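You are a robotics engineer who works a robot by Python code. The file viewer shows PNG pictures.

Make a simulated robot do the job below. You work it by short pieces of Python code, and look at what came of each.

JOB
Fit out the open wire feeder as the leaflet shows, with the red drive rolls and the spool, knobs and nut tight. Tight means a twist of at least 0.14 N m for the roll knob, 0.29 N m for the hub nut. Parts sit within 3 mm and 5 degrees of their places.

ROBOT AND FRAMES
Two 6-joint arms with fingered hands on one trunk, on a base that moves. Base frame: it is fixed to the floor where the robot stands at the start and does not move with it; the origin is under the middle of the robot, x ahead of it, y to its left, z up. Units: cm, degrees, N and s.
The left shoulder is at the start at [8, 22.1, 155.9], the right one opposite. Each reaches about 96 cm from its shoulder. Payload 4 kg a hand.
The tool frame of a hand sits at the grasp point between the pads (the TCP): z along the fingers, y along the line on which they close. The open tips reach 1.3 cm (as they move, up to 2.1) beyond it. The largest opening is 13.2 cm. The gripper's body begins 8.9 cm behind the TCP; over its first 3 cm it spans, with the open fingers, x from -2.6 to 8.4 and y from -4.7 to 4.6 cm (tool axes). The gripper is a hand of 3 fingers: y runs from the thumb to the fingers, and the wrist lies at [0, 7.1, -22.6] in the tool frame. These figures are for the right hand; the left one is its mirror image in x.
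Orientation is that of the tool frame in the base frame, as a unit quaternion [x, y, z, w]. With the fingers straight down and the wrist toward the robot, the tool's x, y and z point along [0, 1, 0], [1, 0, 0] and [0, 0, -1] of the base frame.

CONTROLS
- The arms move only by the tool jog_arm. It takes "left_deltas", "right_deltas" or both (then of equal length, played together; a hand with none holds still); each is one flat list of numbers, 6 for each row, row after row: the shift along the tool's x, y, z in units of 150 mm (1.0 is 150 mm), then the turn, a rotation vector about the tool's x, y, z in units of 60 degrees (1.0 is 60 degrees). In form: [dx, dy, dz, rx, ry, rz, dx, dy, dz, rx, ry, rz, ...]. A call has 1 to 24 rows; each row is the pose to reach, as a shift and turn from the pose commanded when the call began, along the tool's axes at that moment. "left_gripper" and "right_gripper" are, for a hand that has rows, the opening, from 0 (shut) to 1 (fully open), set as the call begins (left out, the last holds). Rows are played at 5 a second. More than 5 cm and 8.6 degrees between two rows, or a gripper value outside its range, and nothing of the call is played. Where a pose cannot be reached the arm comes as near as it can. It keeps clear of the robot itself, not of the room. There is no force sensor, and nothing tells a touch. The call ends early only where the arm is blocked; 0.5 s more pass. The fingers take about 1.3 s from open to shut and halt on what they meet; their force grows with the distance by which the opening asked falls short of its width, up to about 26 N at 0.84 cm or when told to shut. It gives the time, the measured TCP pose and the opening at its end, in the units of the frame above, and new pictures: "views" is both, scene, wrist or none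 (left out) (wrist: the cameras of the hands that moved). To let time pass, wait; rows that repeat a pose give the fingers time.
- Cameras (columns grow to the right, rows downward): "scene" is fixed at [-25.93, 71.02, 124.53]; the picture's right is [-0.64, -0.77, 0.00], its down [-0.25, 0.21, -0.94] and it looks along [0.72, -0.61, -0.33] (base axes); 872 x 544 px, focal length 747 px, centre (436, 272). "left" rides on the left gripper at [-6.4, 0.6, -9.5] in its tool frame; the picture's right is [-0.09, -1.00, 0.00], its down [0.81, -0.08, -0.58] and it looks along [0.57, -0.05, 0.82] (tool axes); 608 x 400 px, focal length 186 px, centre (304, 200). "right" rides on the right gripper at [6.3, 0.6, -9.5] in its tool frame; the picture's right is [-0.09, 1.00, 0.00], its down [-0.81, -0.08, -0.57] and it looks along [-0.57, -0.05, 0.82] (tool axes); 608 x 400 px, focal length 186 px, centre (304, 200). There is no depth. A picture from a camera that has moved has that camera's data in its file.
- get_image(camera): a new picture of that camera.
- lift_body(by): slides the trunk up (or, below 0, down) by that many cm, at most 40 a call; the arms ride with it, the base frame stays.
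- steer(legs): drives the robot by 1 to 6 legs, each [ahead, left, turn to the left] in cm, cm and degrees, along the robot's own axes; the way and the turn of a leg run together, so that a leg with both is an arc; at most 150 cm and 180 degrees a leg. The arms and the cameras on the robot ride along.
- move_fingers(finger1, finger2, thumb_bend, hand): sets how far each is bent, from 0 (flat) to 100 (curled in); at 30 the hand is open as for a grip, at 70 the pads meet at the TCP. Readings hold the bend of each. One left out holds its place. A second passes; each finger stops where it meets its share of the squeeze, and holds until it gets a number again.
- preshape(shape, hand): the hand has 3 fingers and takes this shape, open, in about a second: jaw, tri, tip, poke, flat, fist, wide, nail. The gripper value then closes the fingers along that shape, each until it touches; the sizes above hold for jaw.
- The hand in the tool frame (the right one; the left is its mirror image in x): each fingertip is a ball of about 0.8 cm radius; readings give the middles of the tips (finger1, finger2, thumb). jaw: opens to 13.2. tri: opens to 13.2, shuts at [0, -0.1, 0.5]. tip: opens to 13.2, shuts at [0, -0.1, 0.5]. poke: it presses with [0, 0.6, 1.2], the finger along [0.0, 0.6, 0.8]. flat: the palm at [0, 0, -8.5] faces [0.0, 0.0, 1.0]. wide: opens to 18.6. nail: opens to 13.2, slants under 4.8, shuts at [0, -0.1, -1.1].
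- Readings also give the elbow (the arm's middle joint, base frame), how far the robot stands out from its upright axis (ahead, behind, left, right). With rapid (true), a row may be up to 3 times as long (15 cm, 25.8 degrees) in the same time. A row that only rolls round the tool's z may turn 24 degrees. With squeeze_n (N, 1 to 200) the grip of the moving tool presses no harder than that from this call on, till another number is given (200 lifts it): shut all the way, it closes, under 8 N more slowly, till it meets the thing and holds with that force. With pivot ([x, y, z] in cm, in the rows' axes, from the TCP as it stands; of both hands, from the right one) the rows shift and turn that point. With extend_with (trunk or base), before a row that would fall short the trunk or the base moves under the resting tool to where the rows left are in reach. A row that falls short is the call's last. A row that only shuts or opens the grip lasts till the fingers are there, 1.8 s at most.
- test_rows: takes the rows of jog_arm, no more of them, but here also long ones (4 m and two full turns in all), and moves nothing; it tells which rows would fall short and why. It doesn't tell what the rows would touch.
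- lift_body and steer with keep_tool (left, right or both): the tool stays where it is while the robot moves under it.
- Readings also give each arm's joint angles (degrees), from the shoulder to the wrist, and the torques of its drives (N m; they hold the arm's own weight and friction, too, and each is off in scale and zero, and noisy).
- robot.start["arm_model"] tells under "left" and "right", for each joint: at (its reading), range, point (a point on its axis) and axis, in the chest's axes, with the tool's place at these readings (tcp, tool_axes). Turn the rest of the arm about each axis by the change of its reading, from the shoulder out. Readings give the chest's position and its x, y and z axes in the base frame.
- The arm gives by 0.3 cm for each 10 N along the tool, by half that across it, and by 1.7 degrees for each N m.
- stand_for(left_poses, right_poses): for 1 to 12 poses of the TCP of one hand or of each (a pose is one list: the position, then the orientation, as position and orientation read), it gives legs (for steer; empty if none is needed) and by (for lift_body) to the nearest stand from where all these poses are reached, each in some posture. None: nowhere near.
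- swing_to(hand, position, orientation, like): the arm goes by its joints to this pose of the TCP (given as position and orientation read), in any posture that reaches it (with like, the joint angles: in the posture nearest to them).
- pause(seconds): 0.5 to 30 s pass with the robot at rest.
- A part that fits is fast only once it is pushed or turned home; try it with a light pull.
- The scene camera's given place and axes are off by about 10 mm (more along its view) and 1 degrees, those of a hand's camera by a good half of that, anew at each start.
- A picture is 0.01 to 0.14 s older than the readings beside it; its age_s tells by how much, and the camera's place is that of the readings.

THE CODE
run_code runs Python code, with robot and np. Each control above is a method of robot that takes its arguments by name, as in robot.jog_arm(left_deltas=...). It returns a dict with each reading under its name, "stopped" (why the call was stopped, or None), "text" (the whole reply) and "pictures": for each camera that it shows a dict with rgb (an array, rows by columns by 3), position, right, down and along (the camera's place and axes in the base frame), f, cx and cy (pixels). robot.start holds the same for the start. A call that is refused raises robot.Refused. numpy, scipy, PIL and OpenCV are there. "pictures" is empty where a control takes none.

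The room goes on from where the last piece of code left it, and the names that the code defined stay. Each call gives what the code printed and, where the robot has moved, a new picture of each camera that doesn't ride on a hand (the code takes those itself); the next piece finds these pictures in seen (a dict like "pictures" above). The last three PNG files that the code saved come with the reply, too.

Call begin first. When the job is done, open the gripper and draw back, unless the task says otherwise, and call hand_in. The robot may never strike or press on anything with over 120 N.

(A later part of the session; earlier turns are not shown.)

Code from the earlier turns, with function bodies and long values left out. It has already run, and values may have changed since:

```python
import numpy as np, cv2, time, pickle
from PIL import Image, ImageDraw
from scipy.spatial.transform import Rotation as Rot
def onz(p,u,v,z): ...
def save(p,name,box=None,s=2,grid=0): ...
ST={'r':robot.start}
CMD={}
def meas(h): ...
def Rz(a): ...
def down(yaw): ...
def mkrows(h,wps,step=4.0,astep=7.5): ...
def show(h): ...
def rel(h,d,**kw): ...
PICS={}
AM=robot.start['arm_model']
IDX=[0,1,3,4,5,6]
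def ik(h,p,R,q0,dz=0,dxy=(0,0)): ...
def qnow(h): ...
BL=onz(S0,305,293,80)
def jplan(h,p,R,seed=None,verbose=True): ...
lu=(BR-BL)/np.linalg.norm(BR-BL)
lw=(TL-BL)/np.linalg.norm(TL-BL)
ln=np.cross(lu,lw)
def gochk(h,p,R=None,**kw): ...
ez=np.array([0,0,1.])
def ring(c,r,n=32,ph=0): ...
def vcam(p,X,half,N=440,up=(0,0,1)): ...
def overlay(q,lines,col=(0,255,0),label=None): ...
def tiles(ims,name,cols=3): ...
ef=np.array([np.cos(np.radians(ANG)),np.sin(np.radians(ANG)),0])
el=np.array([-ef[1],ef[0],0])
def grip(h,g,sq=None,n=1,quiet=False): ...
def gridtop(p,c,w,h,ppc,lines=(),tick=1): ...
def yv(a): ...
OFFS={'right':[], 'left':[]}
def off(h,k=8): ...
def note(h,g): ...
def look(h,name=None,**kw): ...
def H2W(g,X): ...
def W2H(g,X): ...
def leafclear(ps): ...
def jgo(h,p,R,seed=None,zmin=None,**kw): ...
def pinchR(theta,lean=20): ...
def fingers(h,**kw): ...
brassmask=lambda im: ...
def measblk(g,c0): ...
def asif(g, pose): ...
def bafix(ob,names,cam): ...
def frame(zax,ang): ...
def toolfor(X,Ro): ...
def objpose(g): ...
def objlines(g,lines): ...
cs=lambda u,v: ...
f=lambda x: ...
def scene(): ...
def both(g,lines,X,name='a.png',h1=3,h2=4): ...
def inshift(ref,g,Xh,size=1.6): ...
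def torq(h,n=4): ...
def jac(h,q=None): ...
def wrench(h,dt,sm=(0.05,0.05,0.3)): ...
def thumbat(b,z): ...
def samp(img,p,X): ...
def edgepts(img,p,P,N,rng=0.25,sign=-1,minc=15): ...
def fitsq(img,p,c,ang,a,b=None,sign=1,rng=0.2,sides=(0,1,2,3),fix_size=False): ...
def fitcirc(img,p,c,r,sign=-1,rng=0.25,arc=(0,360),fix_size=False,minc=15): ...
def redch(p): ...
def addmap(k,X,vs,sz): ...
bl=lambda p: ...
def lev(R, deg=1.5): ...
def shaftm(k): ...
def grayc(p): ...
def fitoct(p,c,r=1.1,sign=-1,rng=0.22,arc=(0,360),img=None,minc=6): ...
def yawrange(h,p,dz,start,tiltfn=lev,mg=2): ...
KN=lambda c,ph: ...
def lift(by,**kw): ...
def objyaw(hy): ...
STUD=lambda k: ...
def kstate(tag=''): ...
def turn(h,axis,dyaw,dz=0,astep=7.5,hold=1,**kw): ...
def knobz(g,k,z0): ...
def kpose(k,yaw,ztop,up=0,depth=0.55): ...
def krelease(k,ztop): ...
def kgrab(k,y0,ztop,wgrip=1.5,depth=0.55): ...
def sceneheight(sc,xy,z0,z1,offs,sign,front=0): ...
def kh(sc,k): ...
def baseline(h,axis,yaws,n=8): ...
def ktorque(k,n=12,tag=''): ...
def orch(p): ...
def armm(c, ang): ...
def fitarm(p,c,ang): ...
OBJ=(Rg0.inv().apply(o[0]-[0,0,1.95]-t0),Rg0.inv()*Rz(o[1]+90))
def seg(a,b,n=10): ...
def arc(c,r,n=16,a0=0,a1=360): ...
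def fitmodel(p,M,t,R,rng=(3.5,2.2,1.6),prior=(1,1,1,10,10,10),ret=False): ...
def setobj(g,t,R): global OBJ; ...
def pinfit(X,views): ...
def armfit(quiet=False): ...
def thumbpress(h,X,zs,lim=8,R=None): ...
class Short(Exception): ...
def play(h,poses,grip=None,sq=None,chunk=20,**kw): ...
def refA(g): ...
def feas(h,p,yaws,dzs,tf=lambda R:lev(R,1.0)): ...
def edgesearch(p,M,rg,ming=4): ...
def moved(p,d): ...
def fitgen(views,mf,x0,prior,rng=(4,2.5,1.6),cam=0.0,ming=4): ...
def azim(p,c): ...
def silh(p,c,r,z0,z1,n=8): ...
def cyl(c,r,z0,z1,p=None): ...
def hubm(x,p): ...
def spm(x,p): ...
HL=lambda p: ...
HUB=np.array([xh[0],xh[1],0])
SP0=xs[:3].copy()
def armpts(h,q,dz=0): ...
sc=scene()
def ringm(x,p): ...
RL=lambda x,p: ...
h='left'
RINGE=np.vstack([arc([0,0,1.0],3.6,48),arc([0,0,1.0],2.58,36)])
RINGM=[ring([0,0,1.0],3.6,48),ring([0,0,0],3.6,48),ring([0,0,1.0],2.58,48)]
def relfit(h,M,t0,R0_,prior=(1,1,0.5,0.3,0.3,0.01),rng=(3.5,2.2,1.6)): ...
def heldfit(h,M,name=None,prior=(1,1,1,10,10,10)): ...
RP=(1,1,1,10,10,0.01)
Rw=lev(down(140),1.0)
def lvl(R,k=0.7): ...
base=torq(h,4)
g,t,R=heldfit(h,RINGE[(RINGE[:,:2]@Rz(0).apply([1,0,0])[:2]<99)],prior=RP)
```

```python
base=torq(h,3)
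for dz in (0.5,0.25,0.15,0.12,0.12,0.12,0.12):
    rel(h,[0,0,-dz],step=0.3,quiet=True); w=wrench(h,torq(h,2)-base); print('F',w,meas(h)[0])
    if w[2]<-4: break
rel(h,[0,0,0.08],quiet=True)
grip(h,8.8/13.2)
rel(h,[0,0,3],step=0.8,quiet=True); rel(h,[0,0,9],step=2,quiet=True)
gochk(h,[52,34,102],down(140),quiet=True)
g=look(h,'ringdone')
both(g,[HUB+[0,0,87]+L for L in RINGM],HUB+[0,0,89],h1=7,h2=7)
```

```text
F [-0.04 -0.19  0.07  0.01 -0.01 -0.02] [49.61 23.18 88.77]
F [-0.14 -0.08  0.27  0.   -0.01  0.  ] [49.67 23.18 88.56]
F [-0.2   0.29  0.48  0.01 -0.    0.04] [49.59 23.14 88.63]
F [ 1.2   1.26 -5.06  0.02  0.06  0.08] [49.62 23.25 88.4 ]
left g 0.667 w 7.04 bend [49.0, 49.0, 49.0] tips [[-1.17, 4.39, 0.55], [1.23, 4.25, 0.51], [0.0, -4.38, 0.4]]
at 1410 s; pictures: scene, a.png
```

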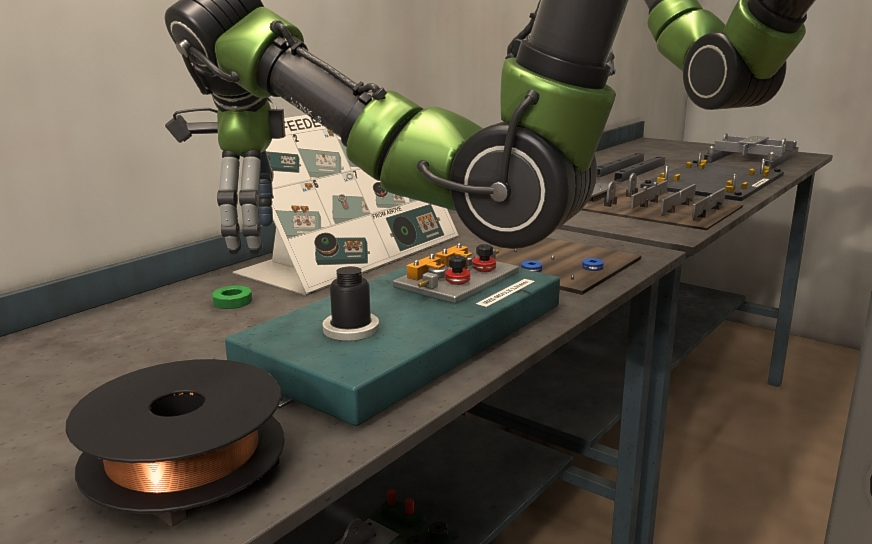

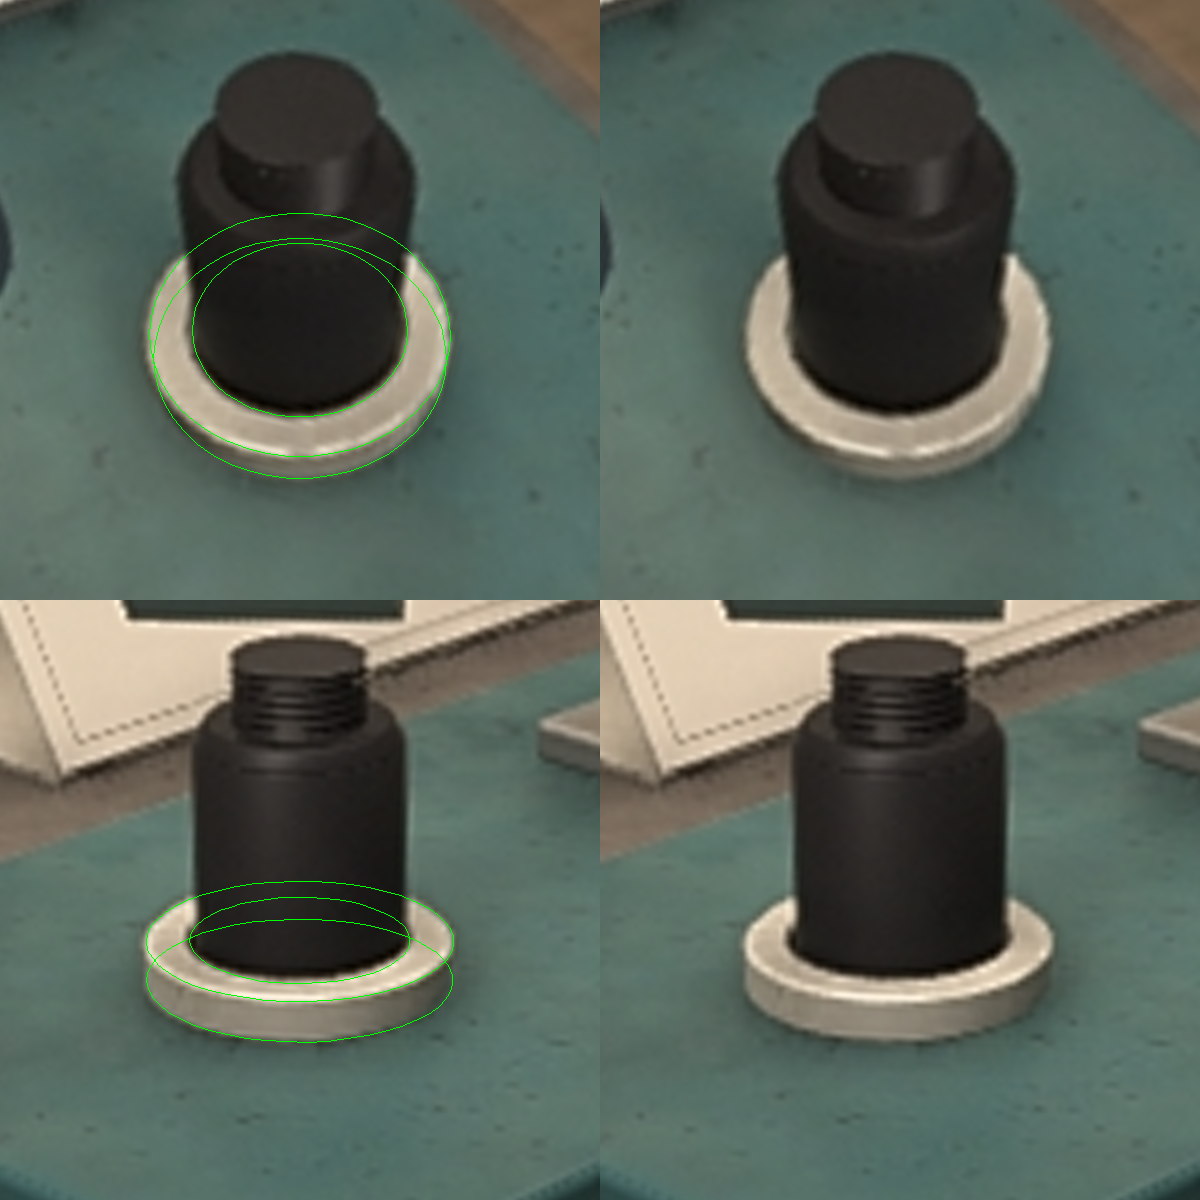

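```python
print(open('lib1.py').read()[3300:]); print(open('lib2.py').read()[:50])
for k in ('left','right'):
    print(k,np.round(AM[k]['point'],1).tolist(),np.round(AM[k]['axis'],2).tolist(),AM[k]['at'],AM[k]['tcp'],np.round(AM[k]['tool_axes'],2).tolist())
def gripR(alpha,theta,up=True):
    a=yv(alpha); z=a*np.cos(np.radians(theta))-ez*np.sin(np.radians(theta)); y=ez*np.cos(np.radians(theta))+a*np.sin(np.radians(theta))
    if not up: y=-y
    return Rot.from_matrix(np.array([np.cross(y,z),y,z]).T)
t0=time.time(); print(ik('left',SP0+8.7*yv(100),gripR(-50,30),[30,30,0,70,0,-40,0],-10),time.time()-t0)
```

```text
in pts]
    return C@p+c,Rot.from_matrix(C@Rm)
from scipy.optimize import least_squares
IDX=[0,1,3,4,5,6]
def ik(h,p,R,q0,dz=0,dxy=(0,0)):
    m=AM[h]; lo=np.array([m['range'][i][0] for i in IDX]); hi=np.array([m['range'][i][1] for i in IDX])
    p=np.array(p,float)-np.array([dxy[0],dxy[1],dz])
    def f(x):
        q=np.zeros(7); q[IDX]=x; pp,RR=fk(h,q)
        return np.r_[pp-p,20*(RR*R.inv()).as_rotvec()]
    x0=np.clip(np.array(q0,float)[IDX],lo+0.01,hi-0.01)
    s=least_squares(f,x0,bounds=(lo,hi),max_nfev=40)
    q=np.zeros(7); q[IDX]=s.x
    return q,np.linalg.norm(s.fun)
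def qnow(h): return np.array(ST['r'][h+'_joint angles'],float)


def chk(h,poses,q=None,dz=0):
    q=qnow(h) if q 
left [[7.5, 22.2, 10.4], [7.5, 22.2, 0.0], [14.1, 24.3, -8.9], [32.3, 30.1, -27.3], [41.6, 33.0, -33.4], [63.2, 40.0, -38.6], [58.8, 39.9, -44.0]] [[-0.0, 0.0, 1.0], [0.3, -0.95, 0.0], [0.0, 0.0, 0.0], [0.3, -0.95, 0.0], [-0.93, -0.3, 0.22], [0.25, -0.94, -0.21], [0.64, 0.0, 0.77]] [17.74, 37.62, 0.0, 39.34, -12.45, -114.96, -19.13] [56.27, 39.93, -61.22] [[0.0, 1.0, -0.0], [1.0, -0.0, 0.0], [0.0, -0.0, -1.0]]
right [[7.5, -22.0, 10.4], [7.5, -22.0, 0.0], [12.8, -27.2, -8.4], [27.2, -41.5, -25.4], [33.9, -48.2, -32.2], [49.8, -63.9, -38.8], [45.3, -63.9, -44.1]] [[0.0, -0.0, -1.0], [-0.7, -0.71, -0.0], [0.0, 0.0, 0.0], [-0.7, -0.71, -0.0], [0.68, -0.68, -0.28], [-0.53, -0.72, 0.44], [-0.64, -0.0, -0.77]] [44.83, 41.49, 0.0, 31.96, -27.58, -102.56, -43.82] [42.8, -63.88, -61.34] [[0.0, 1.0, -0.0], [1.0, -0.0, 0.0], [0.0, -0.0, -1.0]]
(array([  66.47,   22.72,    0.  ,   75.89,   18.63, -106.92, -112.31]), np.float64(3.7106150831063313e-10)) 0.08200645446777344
at 1410 s; pictures: none, as the robot has not moved
```

```python
src='''
def rm(a,t):
    K=np.array([[0,-a[2],a[1]],[a[2],0,-a[0]],[-a[1],a[0],0]]); return np.eye(3)+np.sin(t)*K+(1-np.cos(t))*K@K
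def pk1(w,u,v):
    u=u-w*(w@u); v=v-w*(w@v); return np.arctan2(w@np.cross(u,v),u@v)
def pk2(w1,w2,u,v):
    c=w1@w2; a=(c*(w2@u)-w1@v)/(c*c-1); b=(c*(w1@v)-w2@u)/(c*c-1); n=np.cross(w1,w2)
    g2=(u@u-a*a-b*b-2*a*b*c)/(n@n)
    if g2<0: return []
    return [(pk1(w1,z,v),pk1(w2,u,z)) for z in (a*w1+b*w2+s*np.sqrt(g2)*n for s in (1,-1))]
def fik(h,p,R,dz=0,dxy=(0,0),head=0):
    m=AM[h]; P=np.array(m['point']); A=[np.array(a)/max(np.linalg.norm(a),1e-9) for a in m['axis']]; T0=np.array(m['tool_axes']).T
    Rb=rm(ez,np.radians(head)); c=np.array(ST['r']['chest position'])+[dxy[0],dxy[1],dz]
    Rm=Rb.T@R.as_matrix(); W=Rb.T@(np.array(p,float)-c)+Rm@T0.T@(P[5]-np.array(m['tcp']))
    S,E,W0=P[1],P[3],P[5]; u=W0-E; v=S-E; d2=(W-S)@(W-S); w=A[3]
    up=u-w*(w@u); vp=v-w*(w@v); cs=(up@up+vp@vp-(d2-(w@(u-v))**2))/(2*np.linalg.norm(up)*np.linalg.norm(vp))
    if abs(cs)>1: return []
    t0=pk1(w,u,v); out=[]; at=np.array(m['at']); rg=np.array(m['range'])
    for t3 in (t0+np.arccos(cs),t0-np.arccos(cs)):
        R3=rm(w,t3)
        for t0_,t1 in pk2(A[0],A[1],E+R3@u-S,W-S):
            Ra=rm(A[0],t0_)@rm(A[1],t1); Q=(Ra@R3).T@Rm@T0.T
            for t4,t5 in pk2(A[4],A[5],A[6],Q@A[6]):
                R45=rm(A[4],t4)@rm(A[5],t5); t6=pk1(A[6],A[5],R45.T@Q@A[5])
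                q=(at+np.degrees([t0_,t1,0,t3,t4,t5,t6])+180)%360-180
                mg=min(min(q[i]-rg[i,0],rg[i,1]-q[i]) for i in IDX)
                if mg>-15: out.append((mg,q,c+Rb@S,c+Rb@(S+Ra@(E-S)),c+Rb@W))
    return out
'''
open('lib16.py','w').write(src); exec(src)
t0=time.time(); print([(round(o[0]),o[1].round(0)) for o in fik('left',SP0+8.7*yv(100),gripR(-50,30),-10)],time.time()-t0)
SP1=HUB+[0,0,93.5]
def wayc(): return [SP0,SP0+[0,0,12],SP1+[0,0,8],SP1]
def score(h,phi,psi,th,up,dz,dxy=(0,0),dphi=0):
    best=None
    sols=[]
    for i,c in enumerate(wayc()):
        ph=phi+(dphi if i>1 else 0)
        sols.append(fik(h,c+8.7*yv(ph),gripR(ph+180+psi,th,up),dz,dxy))
    for s in sols[0]:
        ch=[s]
        for S in sols[1:]:
            if not S: ch=None; break
            n=min(S,key=lambda o:np.abs(o[1]-ch[-1][1]).max())
            if np.abs(n[1]-ch[-1][1]).max()>70: ch=None; break
            ch.append(n)
        if ch is None: continue
        mg=min(min(o[0],abs(o[1][5])-10) for o in ch)
        if best is None or mg>best[0]: best=(mg,ch)
    return best
RES={}
t0=time.time()
for dz in (-20,-10,0):
  for up in (True,False):
    for phi in (70,90,110,130):
        line=[]
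        for h,ph in (('left',phi),('right',phi-180)):
            b=[(score(h,ph,psi,th,up,dz),psi,th) for psi in (-40,-20,0,20,40) for th in (20,35)]
            b=[x for x in b if x[0]]; b.sort(key=lambda x:-x[0][0])
            line.append(h[0]+':'+' '.join('%d(%d,%d)'%(x[0][0],x[1],x[2]) for x in b[:3]))
        print(dz,'up' if up else 'dn',phi,' | '.join(line))
print(time.time()-t0)
```

```text
[(8, array([  67.,   23.,    0.,   76.,   18., -107., -112.])), (2, array([  67.,   23.,    0.,   76., -162.,  107.,   68.]))] 0.004406929016113281
-20 up 70 l: | r:5(-20,20) 4(-40,20) 2(0,20)
-20 up 90 l: | r:6(-40,20) 3(-20,20) -1(0,20)
-20 up 110 l: | r:4(-40,20) 0(-20,20) -3(0,20)
-20 up 130 l:-13(40,20) | r:2(-40,20) 0(-20,20) -7(-20,35)
-20 dn 70 l: | r:26(20,35) 25(40,35) 25(40,20)
-20 dn 90 l:-5(40,35) -7(40,20) | r:28(0,35) 27(0,20) 23(20,35)
-20 dn 110 l:8(40,35) 7(40,20) -8(20,35) | r:31(-20,35) 29(-20,20) 23(0,35)
-20 dn 130 l:6(40,20) 6(20,35) 5(20,20) | r:32(-40,35) 31(-40,20) 23(-20,35)
-10 up 70 l:-6(40,20) -10(40,35) -11(-20,35) | r:23(-20,20) 21(-40,20) 18(0,20)
-10 up 90 l:-6(40,20) -8(20,20) -9(40,35) | r:23(-40,20) 18(-20,20) 11(0,20)
-10 up 110 l:-4(40,20) -9(20,20) -9(40,35) | r:19(-40,20) 13(-20,20) 7(0,20)
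-10 up 130 l:0(40,20) -6(20,20) -9(40,35) | r:15(-40,20) 4(-40,35)
-10 dn 70 l: | r:29(20,20) 26(20,35) 23(40,35)
-10 dn 90 l:-6(40,35) | r:32(0,20) 29(0,35) 22(20,35)
-10 dn 110 l:6(40,35) 1(40,20) -9(20,35) | r:31(-20,35) 20(-20,20) 11(-40,20)
-10 dn 130 l:16(40,20) 12(40,35) 4(20,35) | r:31(-40,35)
0 up 70 l:4(40,35) | r:36(-20,20) 34(0,20) 26(-40,20)
0 up 90 l:7(40,20) 5(40,35) 2(20,35) | r:35(-40,20) 34(-20,20) 25(0,20)
0 up 110 l:8(40,20) 5(40,35) 4(20,20) | r:31(-40,20) 18(-40,35)
0 up 130 l:14(40,20) 6(40,35) 6(20,20) | r:
0 dn 70 l: | r:0(-20,35) 0(0,35)
0 dn 90 l: | r:4(-40,35) 3(-20,35)
0 dn 110 l:7(40,35) | r:
0 dn 130 l:20(40,35) 10(40,20) 4(20,35) | r:
4.152544975280762
at 1410 s; pictures: none, as the robot has not moved
```

```python
def score(h,phi,psi,th,up,dz,dxy=(0,0),head=0,dphi=0):
    best=None; sols=[]
    for i,c in enumerate(wayc()):
        ph=phi+(dphi if i>1 else 0)
        sols.append(fik(h,c+8.7*yv(ph),gripR(ph+180+psi,th,up),dz,dxy,head))
    for s in sols[0]:
        ch=[s]
        for S in sols[1:]:
            if not S: ch=None; break
            n=min(S,key=lambda o:np.abs(o[1]-ch[-1][1]).max())
            if np.abs(n[1]-ch[-1][1]).max()>70: ch=None; break
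            ch.append(n)
        if ch is None: continue
        mg=min(min(o[0],abs(o[1][5])-10) for o in ch)
        if best is None or mg>best[0]: best=(mg,ch)
    return best
for head,dxy in ((25,(0,0)),(38,(0,0)),(13,(-8,35))):
 for dz in (-12,0):
  for up in (True,False):
    for dphi in (-15,0,15):
        phi=90+head+dphi; line=[]
        for h,ph in (('left',phi),('right',phi-180)):
            b=[(score(h,ph,psi,th,up,dz,dxy,head),psi,th) for psi in (-40,-20,0,20,40) for th in (20,35)]
            b=[x for x in b if x[0]]; b.sort(key=lambda x:-x[0][0])
            line.append(h[0]+':'+' '.join('%d(%d,%d)'%(x[0][0],x[1],x[2]) for x in b[:3]))
        print(head,dz,'up' if up else 'dn',phi,' | '.join(line))
```

```text
25 -12 up 100 l:0(40,20) -3(20,20) -6(40,35) | r:14(-40,20) 8(-20,20) 0(0,20)
25 -12 up 115 l:1(40,20) -3(20,20) -6(0,20) | r:11(-40,20) 3(-20,20) -3(0,20)
25 -12 up 130 l:4(40,20) -2(20,20) -6(0,20) | r:6(-40,20) 0(-20,20) -5(0,20)
25 -12 dn 100 l:10(40,35) 2(40,20) | r:29(0,35) 26(0,20) 12(-20,20)
25 -12 dn 115 l:23(40,35) 17(40,20) 4(20,35) | r:34(-20,35) 31(-20,20) 14(0,35)
25 -12 dn 130 l:25(40,20) 18(40,35) 16(20,35) | r:29(-40,20) 29(-40,35) 20(-20,35)
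25 0 up 100 l:15(40,20) 11(40,35) 9(20,35) | r:30(-40,20) 27(-20,20) 17(0,20)
25 0 up 115 l:17(40,20) 12(20,20) 10(40,35) | r:30(-40,20) 20(-20,20) 14(-40,35)
25 0 up 130 l:21(40,20) 13(20,20) 11(40,35) | r:23(-40,20) 15(-20,20) 12(-40,35)
25 0 dn 100 l: | r:27(0,35) 11(-20,20) 11(-20,35)
25 0 dn 115 l:21(40,35) | r:32(-20,35) 6(-40,35) 6(-40,20)
25 0 dn 130 l:23(40,35) 21(40,20) 15(20,35) | r:29(-40,35)
38 -12 up 113 l:5(40,20) 1(20,20) -2(40,35) | r:9(-40,20) 0(-20,20) -6(0,20)
38 -12 up 128 l:7(40,20) 2(20,20) -1(0,20) | r:3(-40,20) -3(-20,20) -9(-40,35)
38 -12 up 143 l:11(40,20) 4(20,20) 0(0,20) | r:0(-40,20) -6(-20,20) -9(-40,35)
38 -12 dn 113 l:25(40,35) 18(40,20) 6(20,35) | r:31(-20,35) 28(-20,20) 12(0,35)
38 -12 dn 128 l:25(40,20) 25(40,35) 19(20,35) | r:26(-40,20) 25(-40,35) 17(-20,35)
38 -12 dn 143 l:28(20,20) 25(20,35) 14(0,35) | r:24(-40,35) 21(-40,20) 5(-20,35)
38 0 up 113 l:21(40,20) 14(40,35) 13(20,35) | r:29(-40,20) 18(-20,20) 13(-40,35)
38 0 up 128 l:24(40,20) 18(20,20) 14(40,35) | r:21(-40,20) 12(-20,20) 10(-40,35)
38 0 up 143 l:30(40,20) 21(20,20) 15(40,35) | r:15(-40,20) 9(-20,20) 8(-40,35)
38 0 dn 113 l: | r:29(-20,35) 20(-20,20) 10(0,35)
38 0 dn 128 l:25(40,35) | r:25(-40,35) 22(-40,20) 16(-20,35)
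38 0 dn 143 l:31(20,35) 2(40,20) -1(40,35) | r:22(-40,35)
13 -12 up 88 l:2(40,20) -4(20,20) -9(40,35) | r:2(-40,20) -4(-20,20) -9(-40,35)
13 -12 up 103 l:8(40,20) 0(20,20) -7(0,20) | r:-1(-40,20) -7(-20,20) -10(-40,35)
13 -12 up 118 l:8(40,20) 5(20,20) -3(0,20) | r:-4(-40,20) -8(-20,20) -10(-40,35)
13 -12 dn 88 l:29(40,35) 29(40,20) 14(20,35) | r:18(-40,20) 16(-20,35) 14(-40,35)
13 -12 dn 103 l:27(20,35) 23(20,20) 9(0,35) | r:21(-40,35) 20(-40,20) 4(-20,35)
13 -12 dn 118 l:22(0,35) 17(0,20) 12(20,20) | r:11(-40,35) 7(-40,20) -6(-20,35)
13 0 up 88 l:20(40,20) 11(20,20) 9(40,35) | r:20(-40,20) 11(-20,20) 10(-40,35)
13 0 up 103 l:27(40,20) 16(20,20) 12(40,35) | r:15(-40,20) 8(-20,20) 7(-40,35)
13 0 up 118 l:25(20,20) 24(40,20) 16(40,35) | r:11(-40,20) 7(-20,20) 7(-40,35)
13 0 dn 88 l:30(40,35) 20(40,20) 13(20,35) | r:18(-40,20) 15(-40,35) 15(-20,35)
13 0 dn 103 l:25(20,35) 15(20,20) 13(40,20) | r:21(-40,35) 12(-40,20) 3(-20,35)
13 0 dn 118 l:20(0,35) 20(20,20) 12(20,35) | r:9(-40,35)
at 1410 s; pictures: none, as the robot has not moved
```

```python
for head in (0,20,35):
 for dz in (4,9):
    for phi in ((80,95,110,125) if head<30 else (95,110,125,140)):
        line=[]
        for h,ph,psis in (('left',phi,(15,30)),('right',phi-180,(0,-15,-30))):
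            b=[(score(h,ph,psi,th,True,dz,(0,0),head),psi,th) for psi in psis for th in (20,30)]
            line.append(h[0]+':'+' '.join('%s(%d,%d)'%('%d'%x[0][0] if x[0] else '-',x[1],x[2]) for x in b))
        print(head,dz,phi,' | '.join(line))
b=score('left',95,30,20,True,9); print([(o[1].round(0).tolist(),o[3].round(0).tolist(),o[4].round(0).tolist()) for o in b[1]])
b=score('right',-85,-30,20,True,9); print([(o[1].round(0).tolist(),o[3].round(0).tolist(),o[4].round(0).tolist()) for o in b[1]] if b else None)
```

```text
0 4 80 l:-(15,20) -(15,30) -(30,20) -(30,30) | r:23(0,20) 24(0,30) 23(-15,20) 30(-15,30) 23(-30,20) 26(-30,30)
0 4 95 l:-(15,20) -(15,30) -(30,20) 11(30,30) | r:-(0,20) -(0,30) -(-15,20) -(-15,30) 20(-30,20) 22(-30,30)
0 4 110 l:-(15,20) 9(15,30) 12(30,20) 10(30,30) | r:-(0,20) -(0,30) -(-15,20) -(-15,30) -(-30,20) -(-30,30)
0 4 125 l:10(15,20) 9(15,30) 14(30,20) 12(30,30) | r:-(0,20) -(0,30) -(-15,20) -(-15,30) -(-30,20) -(-30,30)
0 9 80 l:-(15,20) -(15,30) -(30,20) -(30,30) | r:-(0,20) -(0,30) -(-15,20) -(-15,30) -(-30,20) -(-30,30)
0 9 95 l:-(15,20) -(15,30) -(30,20) -(30,30) | r:-(0,20) -(0,30) -(-15,20) -(-15,30) -(-30,20) -(-30,30)
0 9 110 l:-(15,20) -(15,30) -(30,20) 19(30,30) | r:-(0,20) -(0,30) -(-15,20) -(-15,30) -(-30,20) -(-30,30)
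0 9 125 l:-(15,20) 17(15,30) 21(30,20) 19(30,30) | r:-(0,20) -(0,30) -(-15,20) -(-15,30) -(-30,20) -(-30,30)
20 4 80 l:-(15,20) -(15,30) -(30,20) -(30,30) | r:34(0,20) 25(0,30) 33(-15,20) 29(-15,30) 34(-30,20) 32(-30,30)
20 4 95 l:-(15,20) -(15,30) -(30,20) -(30,30) | r:26(0,20) 20(0,30) 33(-15,20) 24(-15,30) 32(-30,20) 29(-30,30)
20 4 110 l:-(15,20) 14(15,30) 17(30,20) 15(30,30) | r:-(0,20) -(0,30) 26(-15,20) 20(-15,30) 32(-30,20) 24(-30,30)
20 4 125 l:15(15,20) 13(15,30) 20(30,20) 16(30,30) | r:-(0,20) -(0,30) -(-15,20) -(-15,30) 19(-30,20) 21(-30,30)
20 9 80 l:-(15,20) -(15,30) -(30,20) -(30,30) | r:21(0,20) 33(0,30) 20(-15,20) 35(-15,30) 22(-30,20) 35(-30,30)
20 9 95 l:-(15,20) -(15,30) -(30,20) -(30,30) | r:-(0,20) 13(0,30) 19(-15,20) 32(-15,30) 18(-30,20) 33(-30,30)
20 9 110 l:-(15,20) -(15,30) -(30,20) -(30,30) | r:-(0,20) -(0,30) -(-15,20) -(-15,30) -(-30,20) 21(-30,30)
20 9 125 l:-(15,20) 21(15,30) 27(30,20) 24(30,30) | r:-(0,20) -(0,30) -(-15,20) -(-15,30) -(-30,20) -(-30,30)
35 4 95 l:-(15,20) -(15,30) -(30,20) -(30,30) | r:23(0,20) 18(0,30) 32(-15,20) 23(-15,30) 31(-30,20) 29(-30,30)
35 4 110 l:-(15,20) -(15,30) -(30,20) 21(30,30) | r:17(0,20) 13(0,30) 23(-15,20) 18(-15,30) 32(-30,20) 23(-30,30)
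35 4 125 l:-(15,20) 18(15,30) 25(30,20) 20(30,30) | r:-(0,20) -(0,30) 18(-15,20) 14(-15,30) 24(-30,20) 18(-30,30)
35 4 140 l:23(15,20) 19(15,30) 29(30,20) 22(30,30) | r:-(0,20) -(0,30) -(-15,20) -(-15,30) 18(-30,20) 15(-30,30)
35 9 95 l:-(15,20) -(15,30) -(30,20) -(30,30) | r:31(0,20) 26(0,30) 27(-15,20) 31(-15,30) 25(-30,20) 37(-30,30)
35 9 110 l:-(15,20) -(15,30) -(30,20) -(30,30) | r:-(0,20) 21(0,30) 31(-15,20) 26(-15,30) 26(-30,20) 31(-30,30)
35 9 125 l:-(15,20) -(15,30) -(30,20) 28(30,30) | r:-(0,20) -(0,30) -(-15,20) -(-15,30) 27(-30,20) 26(-30,30)
35 9 140 l:28(15,20) 26(15,30) 37(30,20) 30(30,30) | r:-(0,20) -(0,30) -(-15,20) -(-15,30) -(-30,20) -(-30,30)
Traceback (most recent call last):
  File "code144", line 9, in <module>
    b=score('left',95,30,20,True,9); print([(o[1].round(0).tolist(),o[3].round(0).tolist(),o[4].round(0).tolist()) for o in b[1]])
                                                                                                                            ~^^^
TypeError: 'NoneType' object is not subscriptable
at 1410 s; pictures: none, as the robot has not moved
```

```python
def score2(h,phi,psi,th,dz0,head=0,dphi=0,up=True):
    best=None; sols=[]
    for c,dz,ph in ((SP0,dz0,phi),(SP0+[0,0,12],min(dz0+12,9),phi),(SP1+[0,0,8],min(dz0+12,9),phi+dphi),(SP1,min(dz0+4,9),phi+dphi)):
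        sols.append(fik(h,c+8.7*yv(ph),gripR(ph+180+psi,th,up),dz,(0,0),head))
    for s in sols[0]:
        ch=[s]
        for S in sols[1:]:
            if not S: ch=None; break
            n=min(S,key=lambda o:np.abs(o[1]-ch[-1][1]).max())
            if np.abs(n[1]-ch[-1][1]).max()>70: ch=None; break
            ch.append(n)
        if ch is None: continue
        mg=min(min(o[0],abs(o[1][5])-10) for o in ch)
        if best is None or mg>best[0]: best=(mg,ch)
    return best
for head in (0,30):
 for dz in (-3,1):
    for phi in ((85,100,115) if head<30 else (105,120,135)):
        line=[]
        for h,ph,psis in (('left',phi,(15,30)),('right',phi-180,(0,-15,-30))):
            b=[(score2(h,ph,psi,th,dz,head),psi,th) for psi in psis for th in (20,30)]
            line.append(h[0]+':'+' '.join('%s(%d,%d)'%('%d'%x[0][0] if x[0] else '-',x[1],x[2]) for x in b))
        print(head,dz,phi,' | '.join(line))
for h,ph,psi in (('left',100,30),('right',-80,-30)):
    b=score2(h,ph,psi,25,0); 
    if b:
        for o in b[1]: print(h,o[1].round(0).tolist(),o[3].round(0).tolist(),o[4].round(0).tolist())
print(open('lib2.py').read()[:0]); qn=qnow('left'); print(qn,qnow('right'))
```

```text
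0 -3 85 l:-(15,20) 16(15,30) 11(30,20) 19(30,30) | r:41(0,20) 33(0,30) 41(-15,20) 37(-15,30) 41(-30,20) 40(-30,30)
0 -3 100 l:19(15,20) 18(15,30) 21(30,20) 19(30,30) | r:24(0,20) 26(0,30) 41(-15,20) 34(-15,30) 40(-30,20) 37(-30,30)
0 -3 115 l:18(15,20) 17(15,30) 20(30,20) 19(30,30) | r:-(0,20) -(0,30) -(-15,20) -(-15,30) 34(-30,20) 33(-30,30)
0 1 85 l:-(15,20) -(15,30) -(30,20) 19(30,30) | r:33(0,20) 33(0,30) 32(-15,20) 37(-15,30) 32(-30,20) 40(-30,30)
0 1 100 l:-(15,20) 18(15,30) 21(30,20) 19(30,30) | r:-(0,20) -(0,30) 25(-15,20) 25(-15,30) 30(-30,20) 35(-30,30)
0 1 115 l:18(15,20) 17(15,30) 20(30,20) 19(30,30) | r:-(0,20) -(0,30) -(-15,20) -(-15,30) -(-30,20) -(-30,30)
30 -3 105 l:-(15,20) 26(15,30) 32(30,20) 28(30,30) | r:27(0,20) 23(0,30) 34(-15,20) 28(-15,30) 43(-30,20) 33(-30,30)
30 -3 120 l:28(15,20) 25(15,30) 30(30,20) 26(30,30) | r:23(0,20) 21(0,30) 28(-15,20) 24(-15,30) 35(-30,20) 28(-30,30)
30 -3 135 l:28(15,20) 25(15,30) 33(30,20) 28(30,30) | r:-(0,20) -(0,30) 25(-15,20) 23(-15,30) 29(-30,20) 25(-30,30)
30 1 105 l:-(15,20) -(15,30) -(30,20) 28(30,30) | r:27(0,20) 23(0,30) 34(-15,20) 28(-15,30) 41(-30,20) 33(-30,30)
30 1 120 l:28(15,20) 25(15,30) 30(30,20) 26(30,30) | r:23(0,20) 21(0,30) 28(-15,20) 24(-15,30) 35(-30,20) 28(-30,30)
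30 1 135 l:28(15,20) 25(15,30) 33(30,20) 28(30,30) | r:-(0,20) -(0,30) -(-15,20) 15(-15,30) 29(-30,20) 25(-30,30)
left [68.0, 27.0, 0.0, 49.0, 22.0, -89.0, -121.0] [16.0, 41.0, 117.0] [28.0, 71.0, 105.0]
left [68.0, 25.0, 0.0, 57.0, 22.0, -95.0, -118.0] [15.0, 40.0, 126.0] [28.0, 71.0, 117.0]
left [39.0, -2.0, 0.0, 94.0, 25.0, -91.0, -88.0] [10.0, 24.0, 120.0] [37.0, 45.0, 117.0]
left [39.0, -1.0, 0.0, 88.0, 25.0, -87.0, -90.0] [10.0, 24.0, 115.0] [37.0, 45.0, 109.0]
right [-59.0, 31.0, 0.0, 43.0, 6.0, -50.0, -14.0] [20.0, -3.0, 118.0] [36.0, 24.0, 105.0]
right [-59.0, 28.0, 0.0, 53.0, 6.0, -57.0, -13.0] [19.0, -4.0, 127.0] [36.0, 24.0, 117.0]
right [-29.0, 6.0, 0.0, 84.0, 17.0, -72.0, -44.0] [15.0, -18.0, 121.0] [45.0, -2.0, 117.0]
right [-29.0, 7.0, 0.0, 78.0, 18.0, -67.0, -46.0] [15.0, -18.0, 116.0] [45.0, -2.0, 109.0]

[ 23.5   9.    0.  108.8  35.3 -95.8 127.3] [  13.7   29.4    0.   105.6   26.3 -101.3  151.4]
at 1410 s; pictures: none, as the robot has not moved
```

```python
print('NL',onz(PICS['Hb'],182,103,87),onz(PICS['Hd'],254,182,87),onz(sc,356,391,87))
print('FL',onz(PICS['Sa'],1072-608,145,87),onz(PICS['Sb'],411,245,87),onz(sc,227,340,87))
c=np.array([45,50,82.])
def gt(p,z,c=(45,52),w=60,hh=50): return gridtop(p,np.array([c[0],c[1],z]),w,hh,10,[ring(SP0*[1,1,0],10)],5)
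tiles([gt(PICS['L_park'],82),gt(PICS['L_park'],87),gt(PICS['sc6'],82),gt(PICS['Sa'],87)],'a.png',2)
save(PICS['L1'],'b.png',s=1.5)
```

```text
NL [36.5  31.81 87.  ] [36.38 31.82 87.  ] [35.3  32.05 87.  ]
FL [58.06 36.59 87.  ] [57.85 36.92 87.  ] [56.48 37.12 87.  ]
at 1410 s; pictures: a.png, b.png
```

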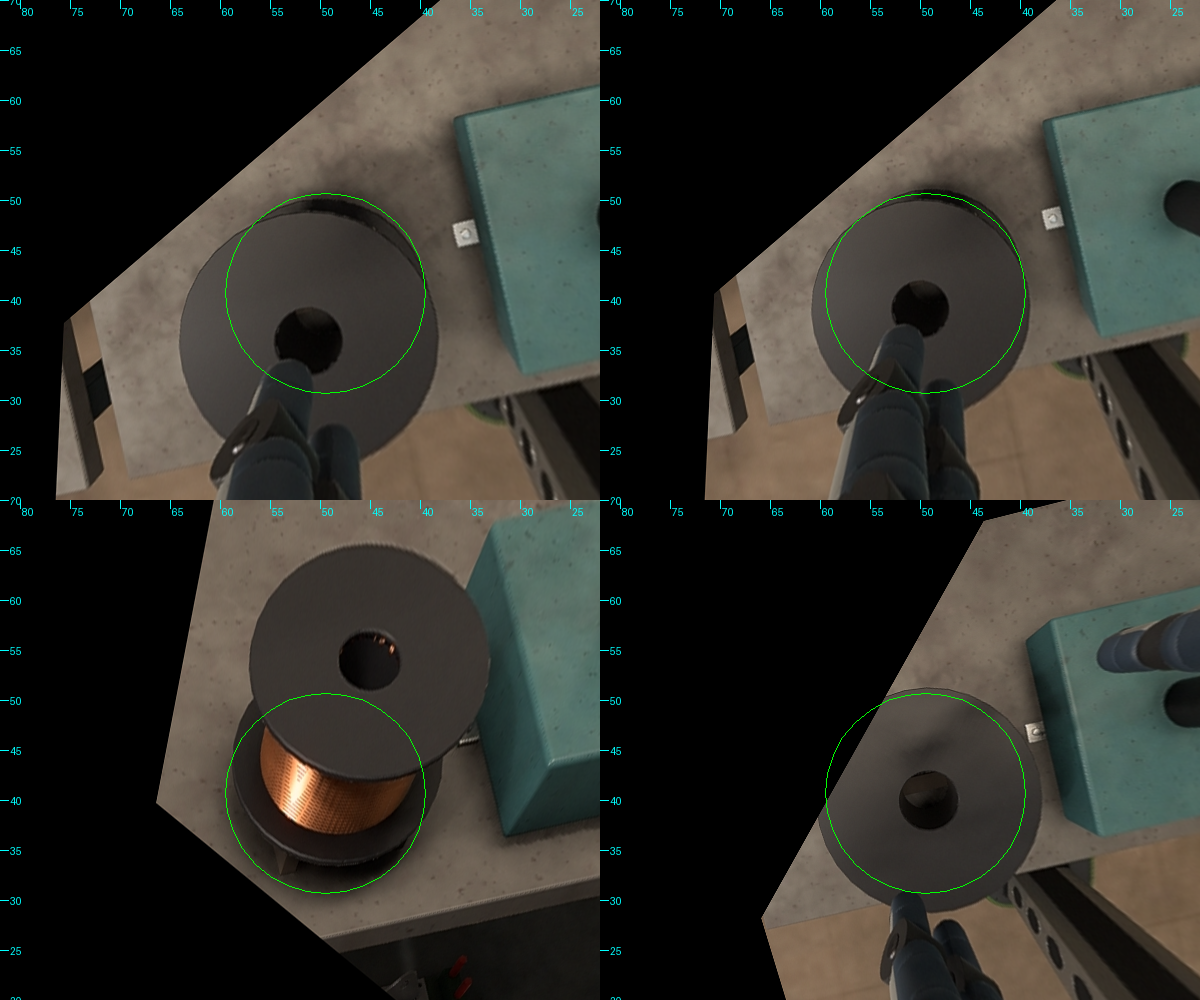

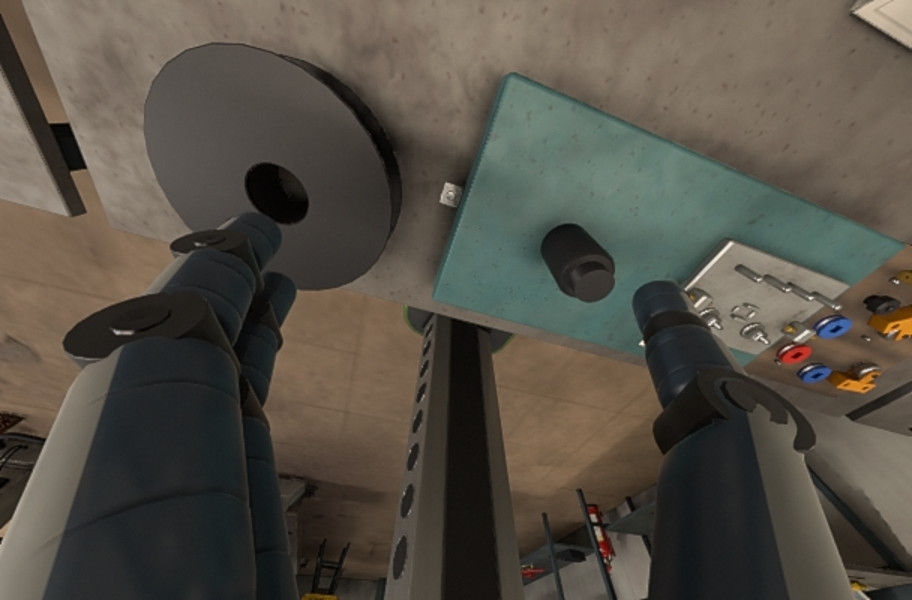

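```python
h='left'
feas(h,[52,58,103],(100,120,130,140,150),(0,))
gochk(h,[52,58,103],down(135)); g=look(h,'Lb2'); save(g,'a.png')
Image.fromarray(gridtop(g,np.array([40,72,82.]),60,50,12,[ring(SP0*[1,1,0],10)],5)).save('b.png')
```

```text
dz 0 100:- 120:2 130:7 140:13 150:18
left t 1412.5 pos [ 51.92  58.01 103.06] yaw 135.2 err [-0.08  0.01  0.06] rot [-0.42 -0.18  0.18] w 8.83 q [46.8, 31.1, 0.0, 77.1, 42.2, -104.9, 101.0]
at 1412 s; pictures: scene, a.png, b.png
```

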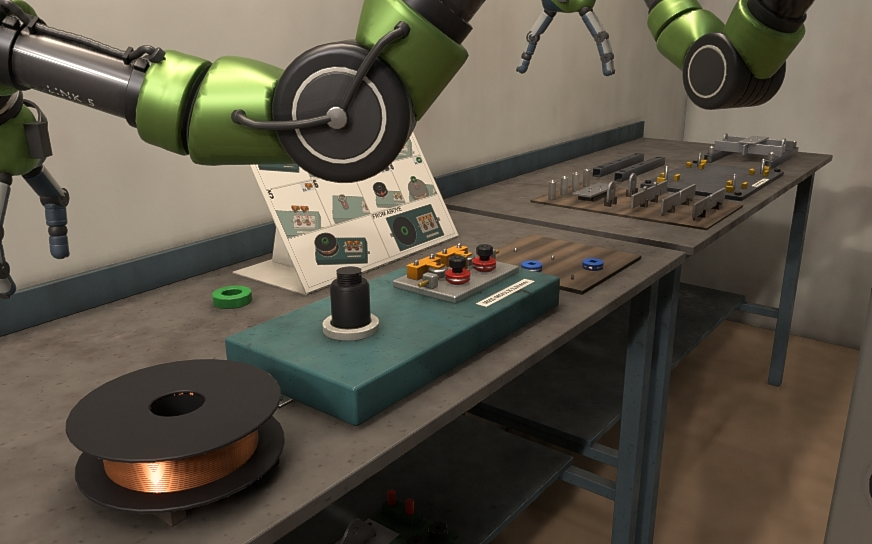

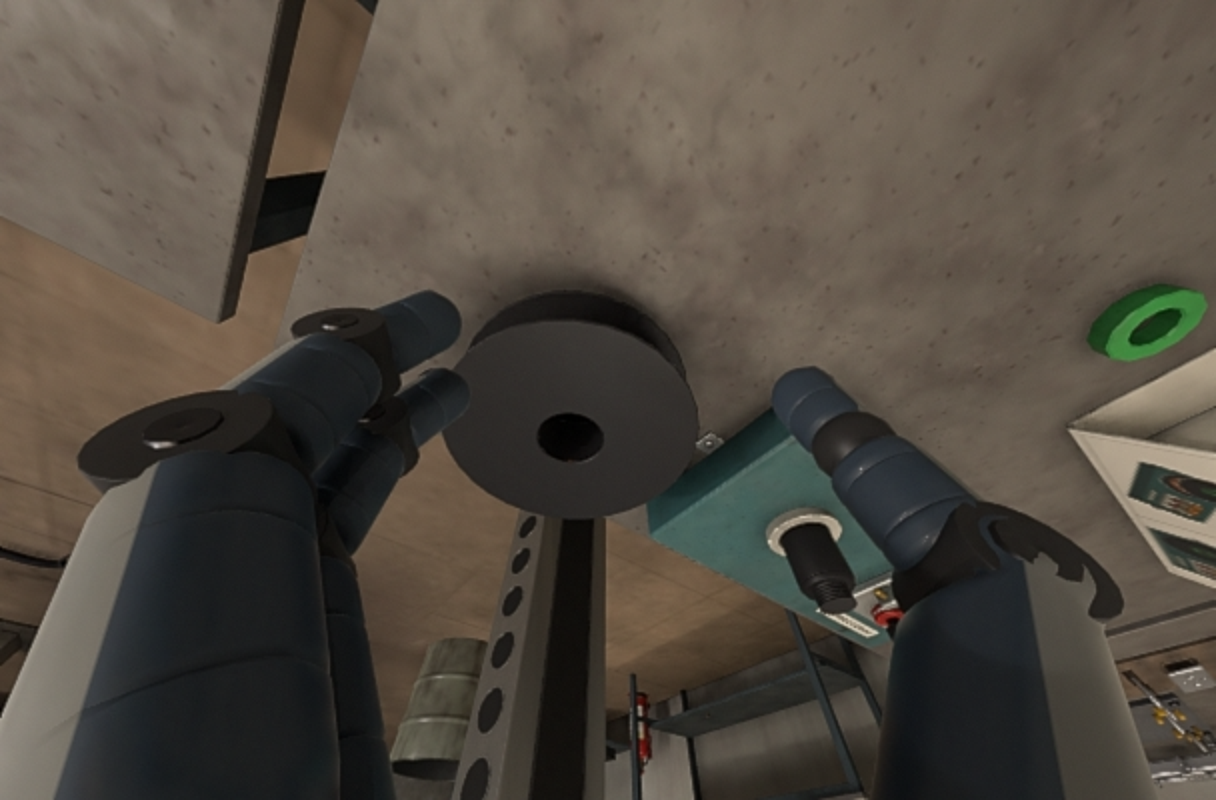

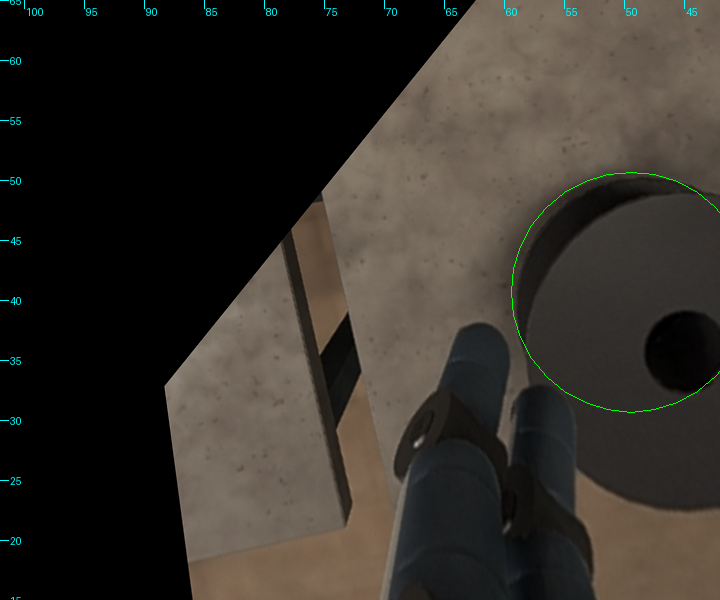

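```python
src='''
def handpts(h,p,R,w=6.0):
    s=1 if h=='right' else -1; y=w/2+0.85
    L=[([1.2,y,0.5],0.8),([-1.2,y,0.5],0.8),([0,-y,0.4],0.8),([0,y+2,-3],2.4),([0,-y-1.6,-3],1.3),([0,4,-7],2.6),([0,-4,-7],1.5),([s*6.8,0.6,-10],2.8),([s*4,0.6,-12],2.5),([0,0,-12],4.7),([0,2.5,-17],4.5),([0,7.1,-22.6],7.5)]
    return p+R.apply([l[0] for l in L]),np.array([l[1] for l in L])
def obst(X,r,spool=None):
    d={}; d['table']=(X[:,2]-82-r).min()
    U=np.c_[(X-[36.3,31.9,0])@ef,-(X-[36.3,31.9,0])@el,X[:,2]]
    box=lambda lo,hi:(np.linalg.norm(np.maximum(np.maximum(np.array(lo)-U,U-np.array(hi)),0),axis=1)-r).min()
    d['feeder']=box([0,0,82],[22.3,46,87]); d['drive']=box([6,24.5,87],[18,44,92])
    cy=lambda c,R_,z1:(np.hypot(np.maximum(np.linalg.norm(X[:,:2]-c[:2],axis=1)-R_,0),np.maximum(X[:,2]-z1,0))-r).min()
    d['hub']=cy(HUB,2.5,95.1)
    if spool is not None: d['spool']=cy(spool,10,spool[2])
    Y=X-BL; s=np.clip(Y@lu,-3,44); u=np.clip(Y@lw,0,32); d['leaf']=(np.linalg.norm(Y-s[:,None]*lu-u[:,None]*lw-1.5*ln,axis=1)-r).min()
    return d
def pathclear(h,ps,w=6,spool=None):
    D=[obst(*handpts(h,p,R,w),spool) for p,R in ps]; return {k:round(min(d[k] for d in D),1) for k in D[0]}
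def bestq(h,p,R,like,dz=0):
    S=[o for o in fik(h,p,R,dz) if o[0]>0]; return min(S,key=lambda o:np.abs(o[1]-np.array(like)).sum())
'''
open('lib17.py','w').write(src); exec(src)
PHI={'left':92,'right':-88}; PSI={'left':25,'right':-25}; TH=28
def gpose(h,c,out=0,up=0,rc=8.4):
    """c: middle of the top face of the spool"""
    R=gripR(PHI[h]+180+PSI[h],TH); return np.array(c)+rc*yv(PHI[h])+[0,0,-0.15+up]-out*yv(PHI[h]+180+PSI[h]),R
for h in ('left','right'):
    b=score2(h,PHI[h],PSI[h],TH,-5); print(h,b[0],[o[1].round(0).tolist() for o in b[1]])
    for c in (SP0,SP1): print('  clear',pathclear(h,[gpose(h,c,o) for o in (0,1.5,3,4)],3.0))
    p,R=gpose(h,SP0,3.5,12); s=bestq(h,p,R,b[1][0][1]); print('  hover',s[0],s[1].round(0))
    ps=jplan(h,p,R,s[1]); print('  ',pathclear(h,ps,9,SP0)); PLAN=globals().setdefault('PLAN',{}); PLAN[h]=ps
```

```text
left 16.586418703400454 [[64.0, 31.0, 0.0, 52.0, 17.0, -97.0, -127.0], [64.0, 31.0, 0.0, 52.0, 17.0, -97.0, -127.0], [36.0, 5.0, 0.0, 90.0, 22.0, -98.0, -96.0], [36.0, 5.0, 0.0, 90.0, 22.0, -98.0, -96.0]]
  clear {'table': np.float64(4.0), 'feeder': np.float64(22.2), 'drive': np.float64(46.3), 'hub': np.float64(30.7), 'leaf': np.float64(53.3)}
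  clear {'table': np.float64(8.0), 'feeder': np.float64(3.1), 'drive': np.float64(19.0), 'hub': np.float64(3.2), 'leaf': np.float64(31.3)}
  hover 7.549027474636688 [  67.   34.    0.   60.   17. -107. -126.]
left q1 [  66.   34.    0.   60.   18. -107. -126.] rows 30
[[52.0, 58.0, 103.0], [53.0, 63.0, 102.0], [54.0, 66.0, 102.0], [55.0, 68.0, 103.0], [54.0, 68.0, 103.0], [53.0, 67.0, 103.0], [50.0, 64.0, 103.0], [45.0, 62.0, 102.0], [39.0, 61.0, 101.0]]
   {'table': np.float64(13.3), 'feeder': np.float64(23.3), 'drive': np.float64(42.9), 'hub': np.float64(29.6), 'spool': np.float64(7.1), 'leaf': np.float64(45.3)}
right 37.23534702030335 [[-61.0, 27.0, 0.0, 60.0, 3.0, -65.0, -7.0], [-61.0, 27.0, 0.0, 60.0, 3.0, -65.0, -7.0], [-31.0, 5.0, 0.0, 91.0, 13.0, -78.0, -37.0], [-31.0, 5.0, 0.0, 91.0, 13.0, -78.0, -37.0]]
  clear {'table': np.float64(4.0), 'feeder': np.float64(-0.3), 'drive': np.float64(16.6), 'hub': np.float64(7.7), 'leaf': np.float64(39.4)}
  clear {'table': np.float64(8.0), 'feeder': np.float64(3.0), 'drive': np.float64(-1.2), 'hub': np.float64(3.2), 'leaf': np.float64(27.2)}
  hover 35.39459756033895 [-61.  21.   0.  81.   3. -80.  -6.]
right q1 [-60.  21.   0.  81.   3. -80.  -7.] rows 35
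[[62.0, -30.0, 117.0], [65.0, -24.0, 114.0], [67.0, -17.0, 112.0], [69.0, -9.0, 111.0], [68.0, 1.0, 110.0], [66.0, 12.0, 108.0], [60.0, 22.0, 107.0], [51.0, 31.0, 104.0], [40.0, 38.0, 101.0]]
   {'table': np.float64(13.3), 'feeder': np.float64(8.3), 'drive': np.float64(12.3), 'hub': np.float64(4.2), 'spool': np.float64(7.1), 'leaf': np.float64(21.2)}
at 1412 s; pictures: none, as the robot has not moved
```

```python
for h,up in (('left',13),('right',16)):
    b=score2(h,PHI[h],PSI[h],TH,-5); p,R=gpose(h,SP0,3.0,up); s=bestq(h,p,R,b[1][0][1])
    ps=jplan(h,p,R,s[1],verbose=False); print(pathclear(h,ps,9,SP0),s[0])
    play(h,ps,grip=3.0/13.2,sq=200); show(h); print(ST['r'][h+'_fingertips'])
gl=look('left','SL0'); gr=look('right','SR0'); sc=scene(); print(gl['n'],gr['n'])
tiles([gl['rgb'],gr['rgb']],'a.png',2)
def handlines(h,pose):
    p,R=pose; T=ST['r'][h+'_fingertips']; L=[]
    for t in T: L.append(np.array([p+R.apply(np.array(t)+0.75*np.array([0,np.cos(a),np.sin(a)])) for a in np.linspace(0,6.3,20)]))
    return L
Image.fromarray(overlay(vcam(sc,gr['tool'][0]-gr['tool'][1].apply([0,0,5]),12,900),handlines('right',gr['tool']))).save('b.png')
```

```text
{'table': np.float64(14.3), 'feeder': np.float64(23.3), 'drive': np.float64(42.9), 'hub': np.float64(29.5), 'spool': np.float64(7.8), 'leaf': np.float64(45.3)} 5.631663800049381
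left t 1420.1 pos [ 39.08  60.63 102.46] yaw -62.9 err [0.07 0.15 0.1 ] rot [-0.15 -0.02 -0.03] w 2.91 q [66.5, 33.1, 0.0, 63.1, 18.1, -109.7, -125.4]
[[-1.25, 2.32, 0.57], [1.15, 2.24, 0.61], [0.02, -2.41, 0.41]]
{'table': np.float64(17.3), 'feeder': np.float64(12.3), 'drive': np.float64(14.6), 'hub': np.float64(7.4), 'spool': np.float64(10.6), 'leaf': np.float64(22.5)} 29.291253975698567
right t 1428.8 pos [ 39.49  38.07 105.86] yaw 67.8 err [-0.29 -0.18  0.5 ] rot [-0.03 -0.3   0.21] w 2.93 q [-60.9, 21.6, 0.0, 87.2, 2.1, -86.5, -6.0]
[[1.16, 2.29, 0.49], [-1.25, 2.38, 0.58], [-0.02, -2.4, 0.4]]
0 0
at 1429 s; pictures: scene, a.png, b.png
```

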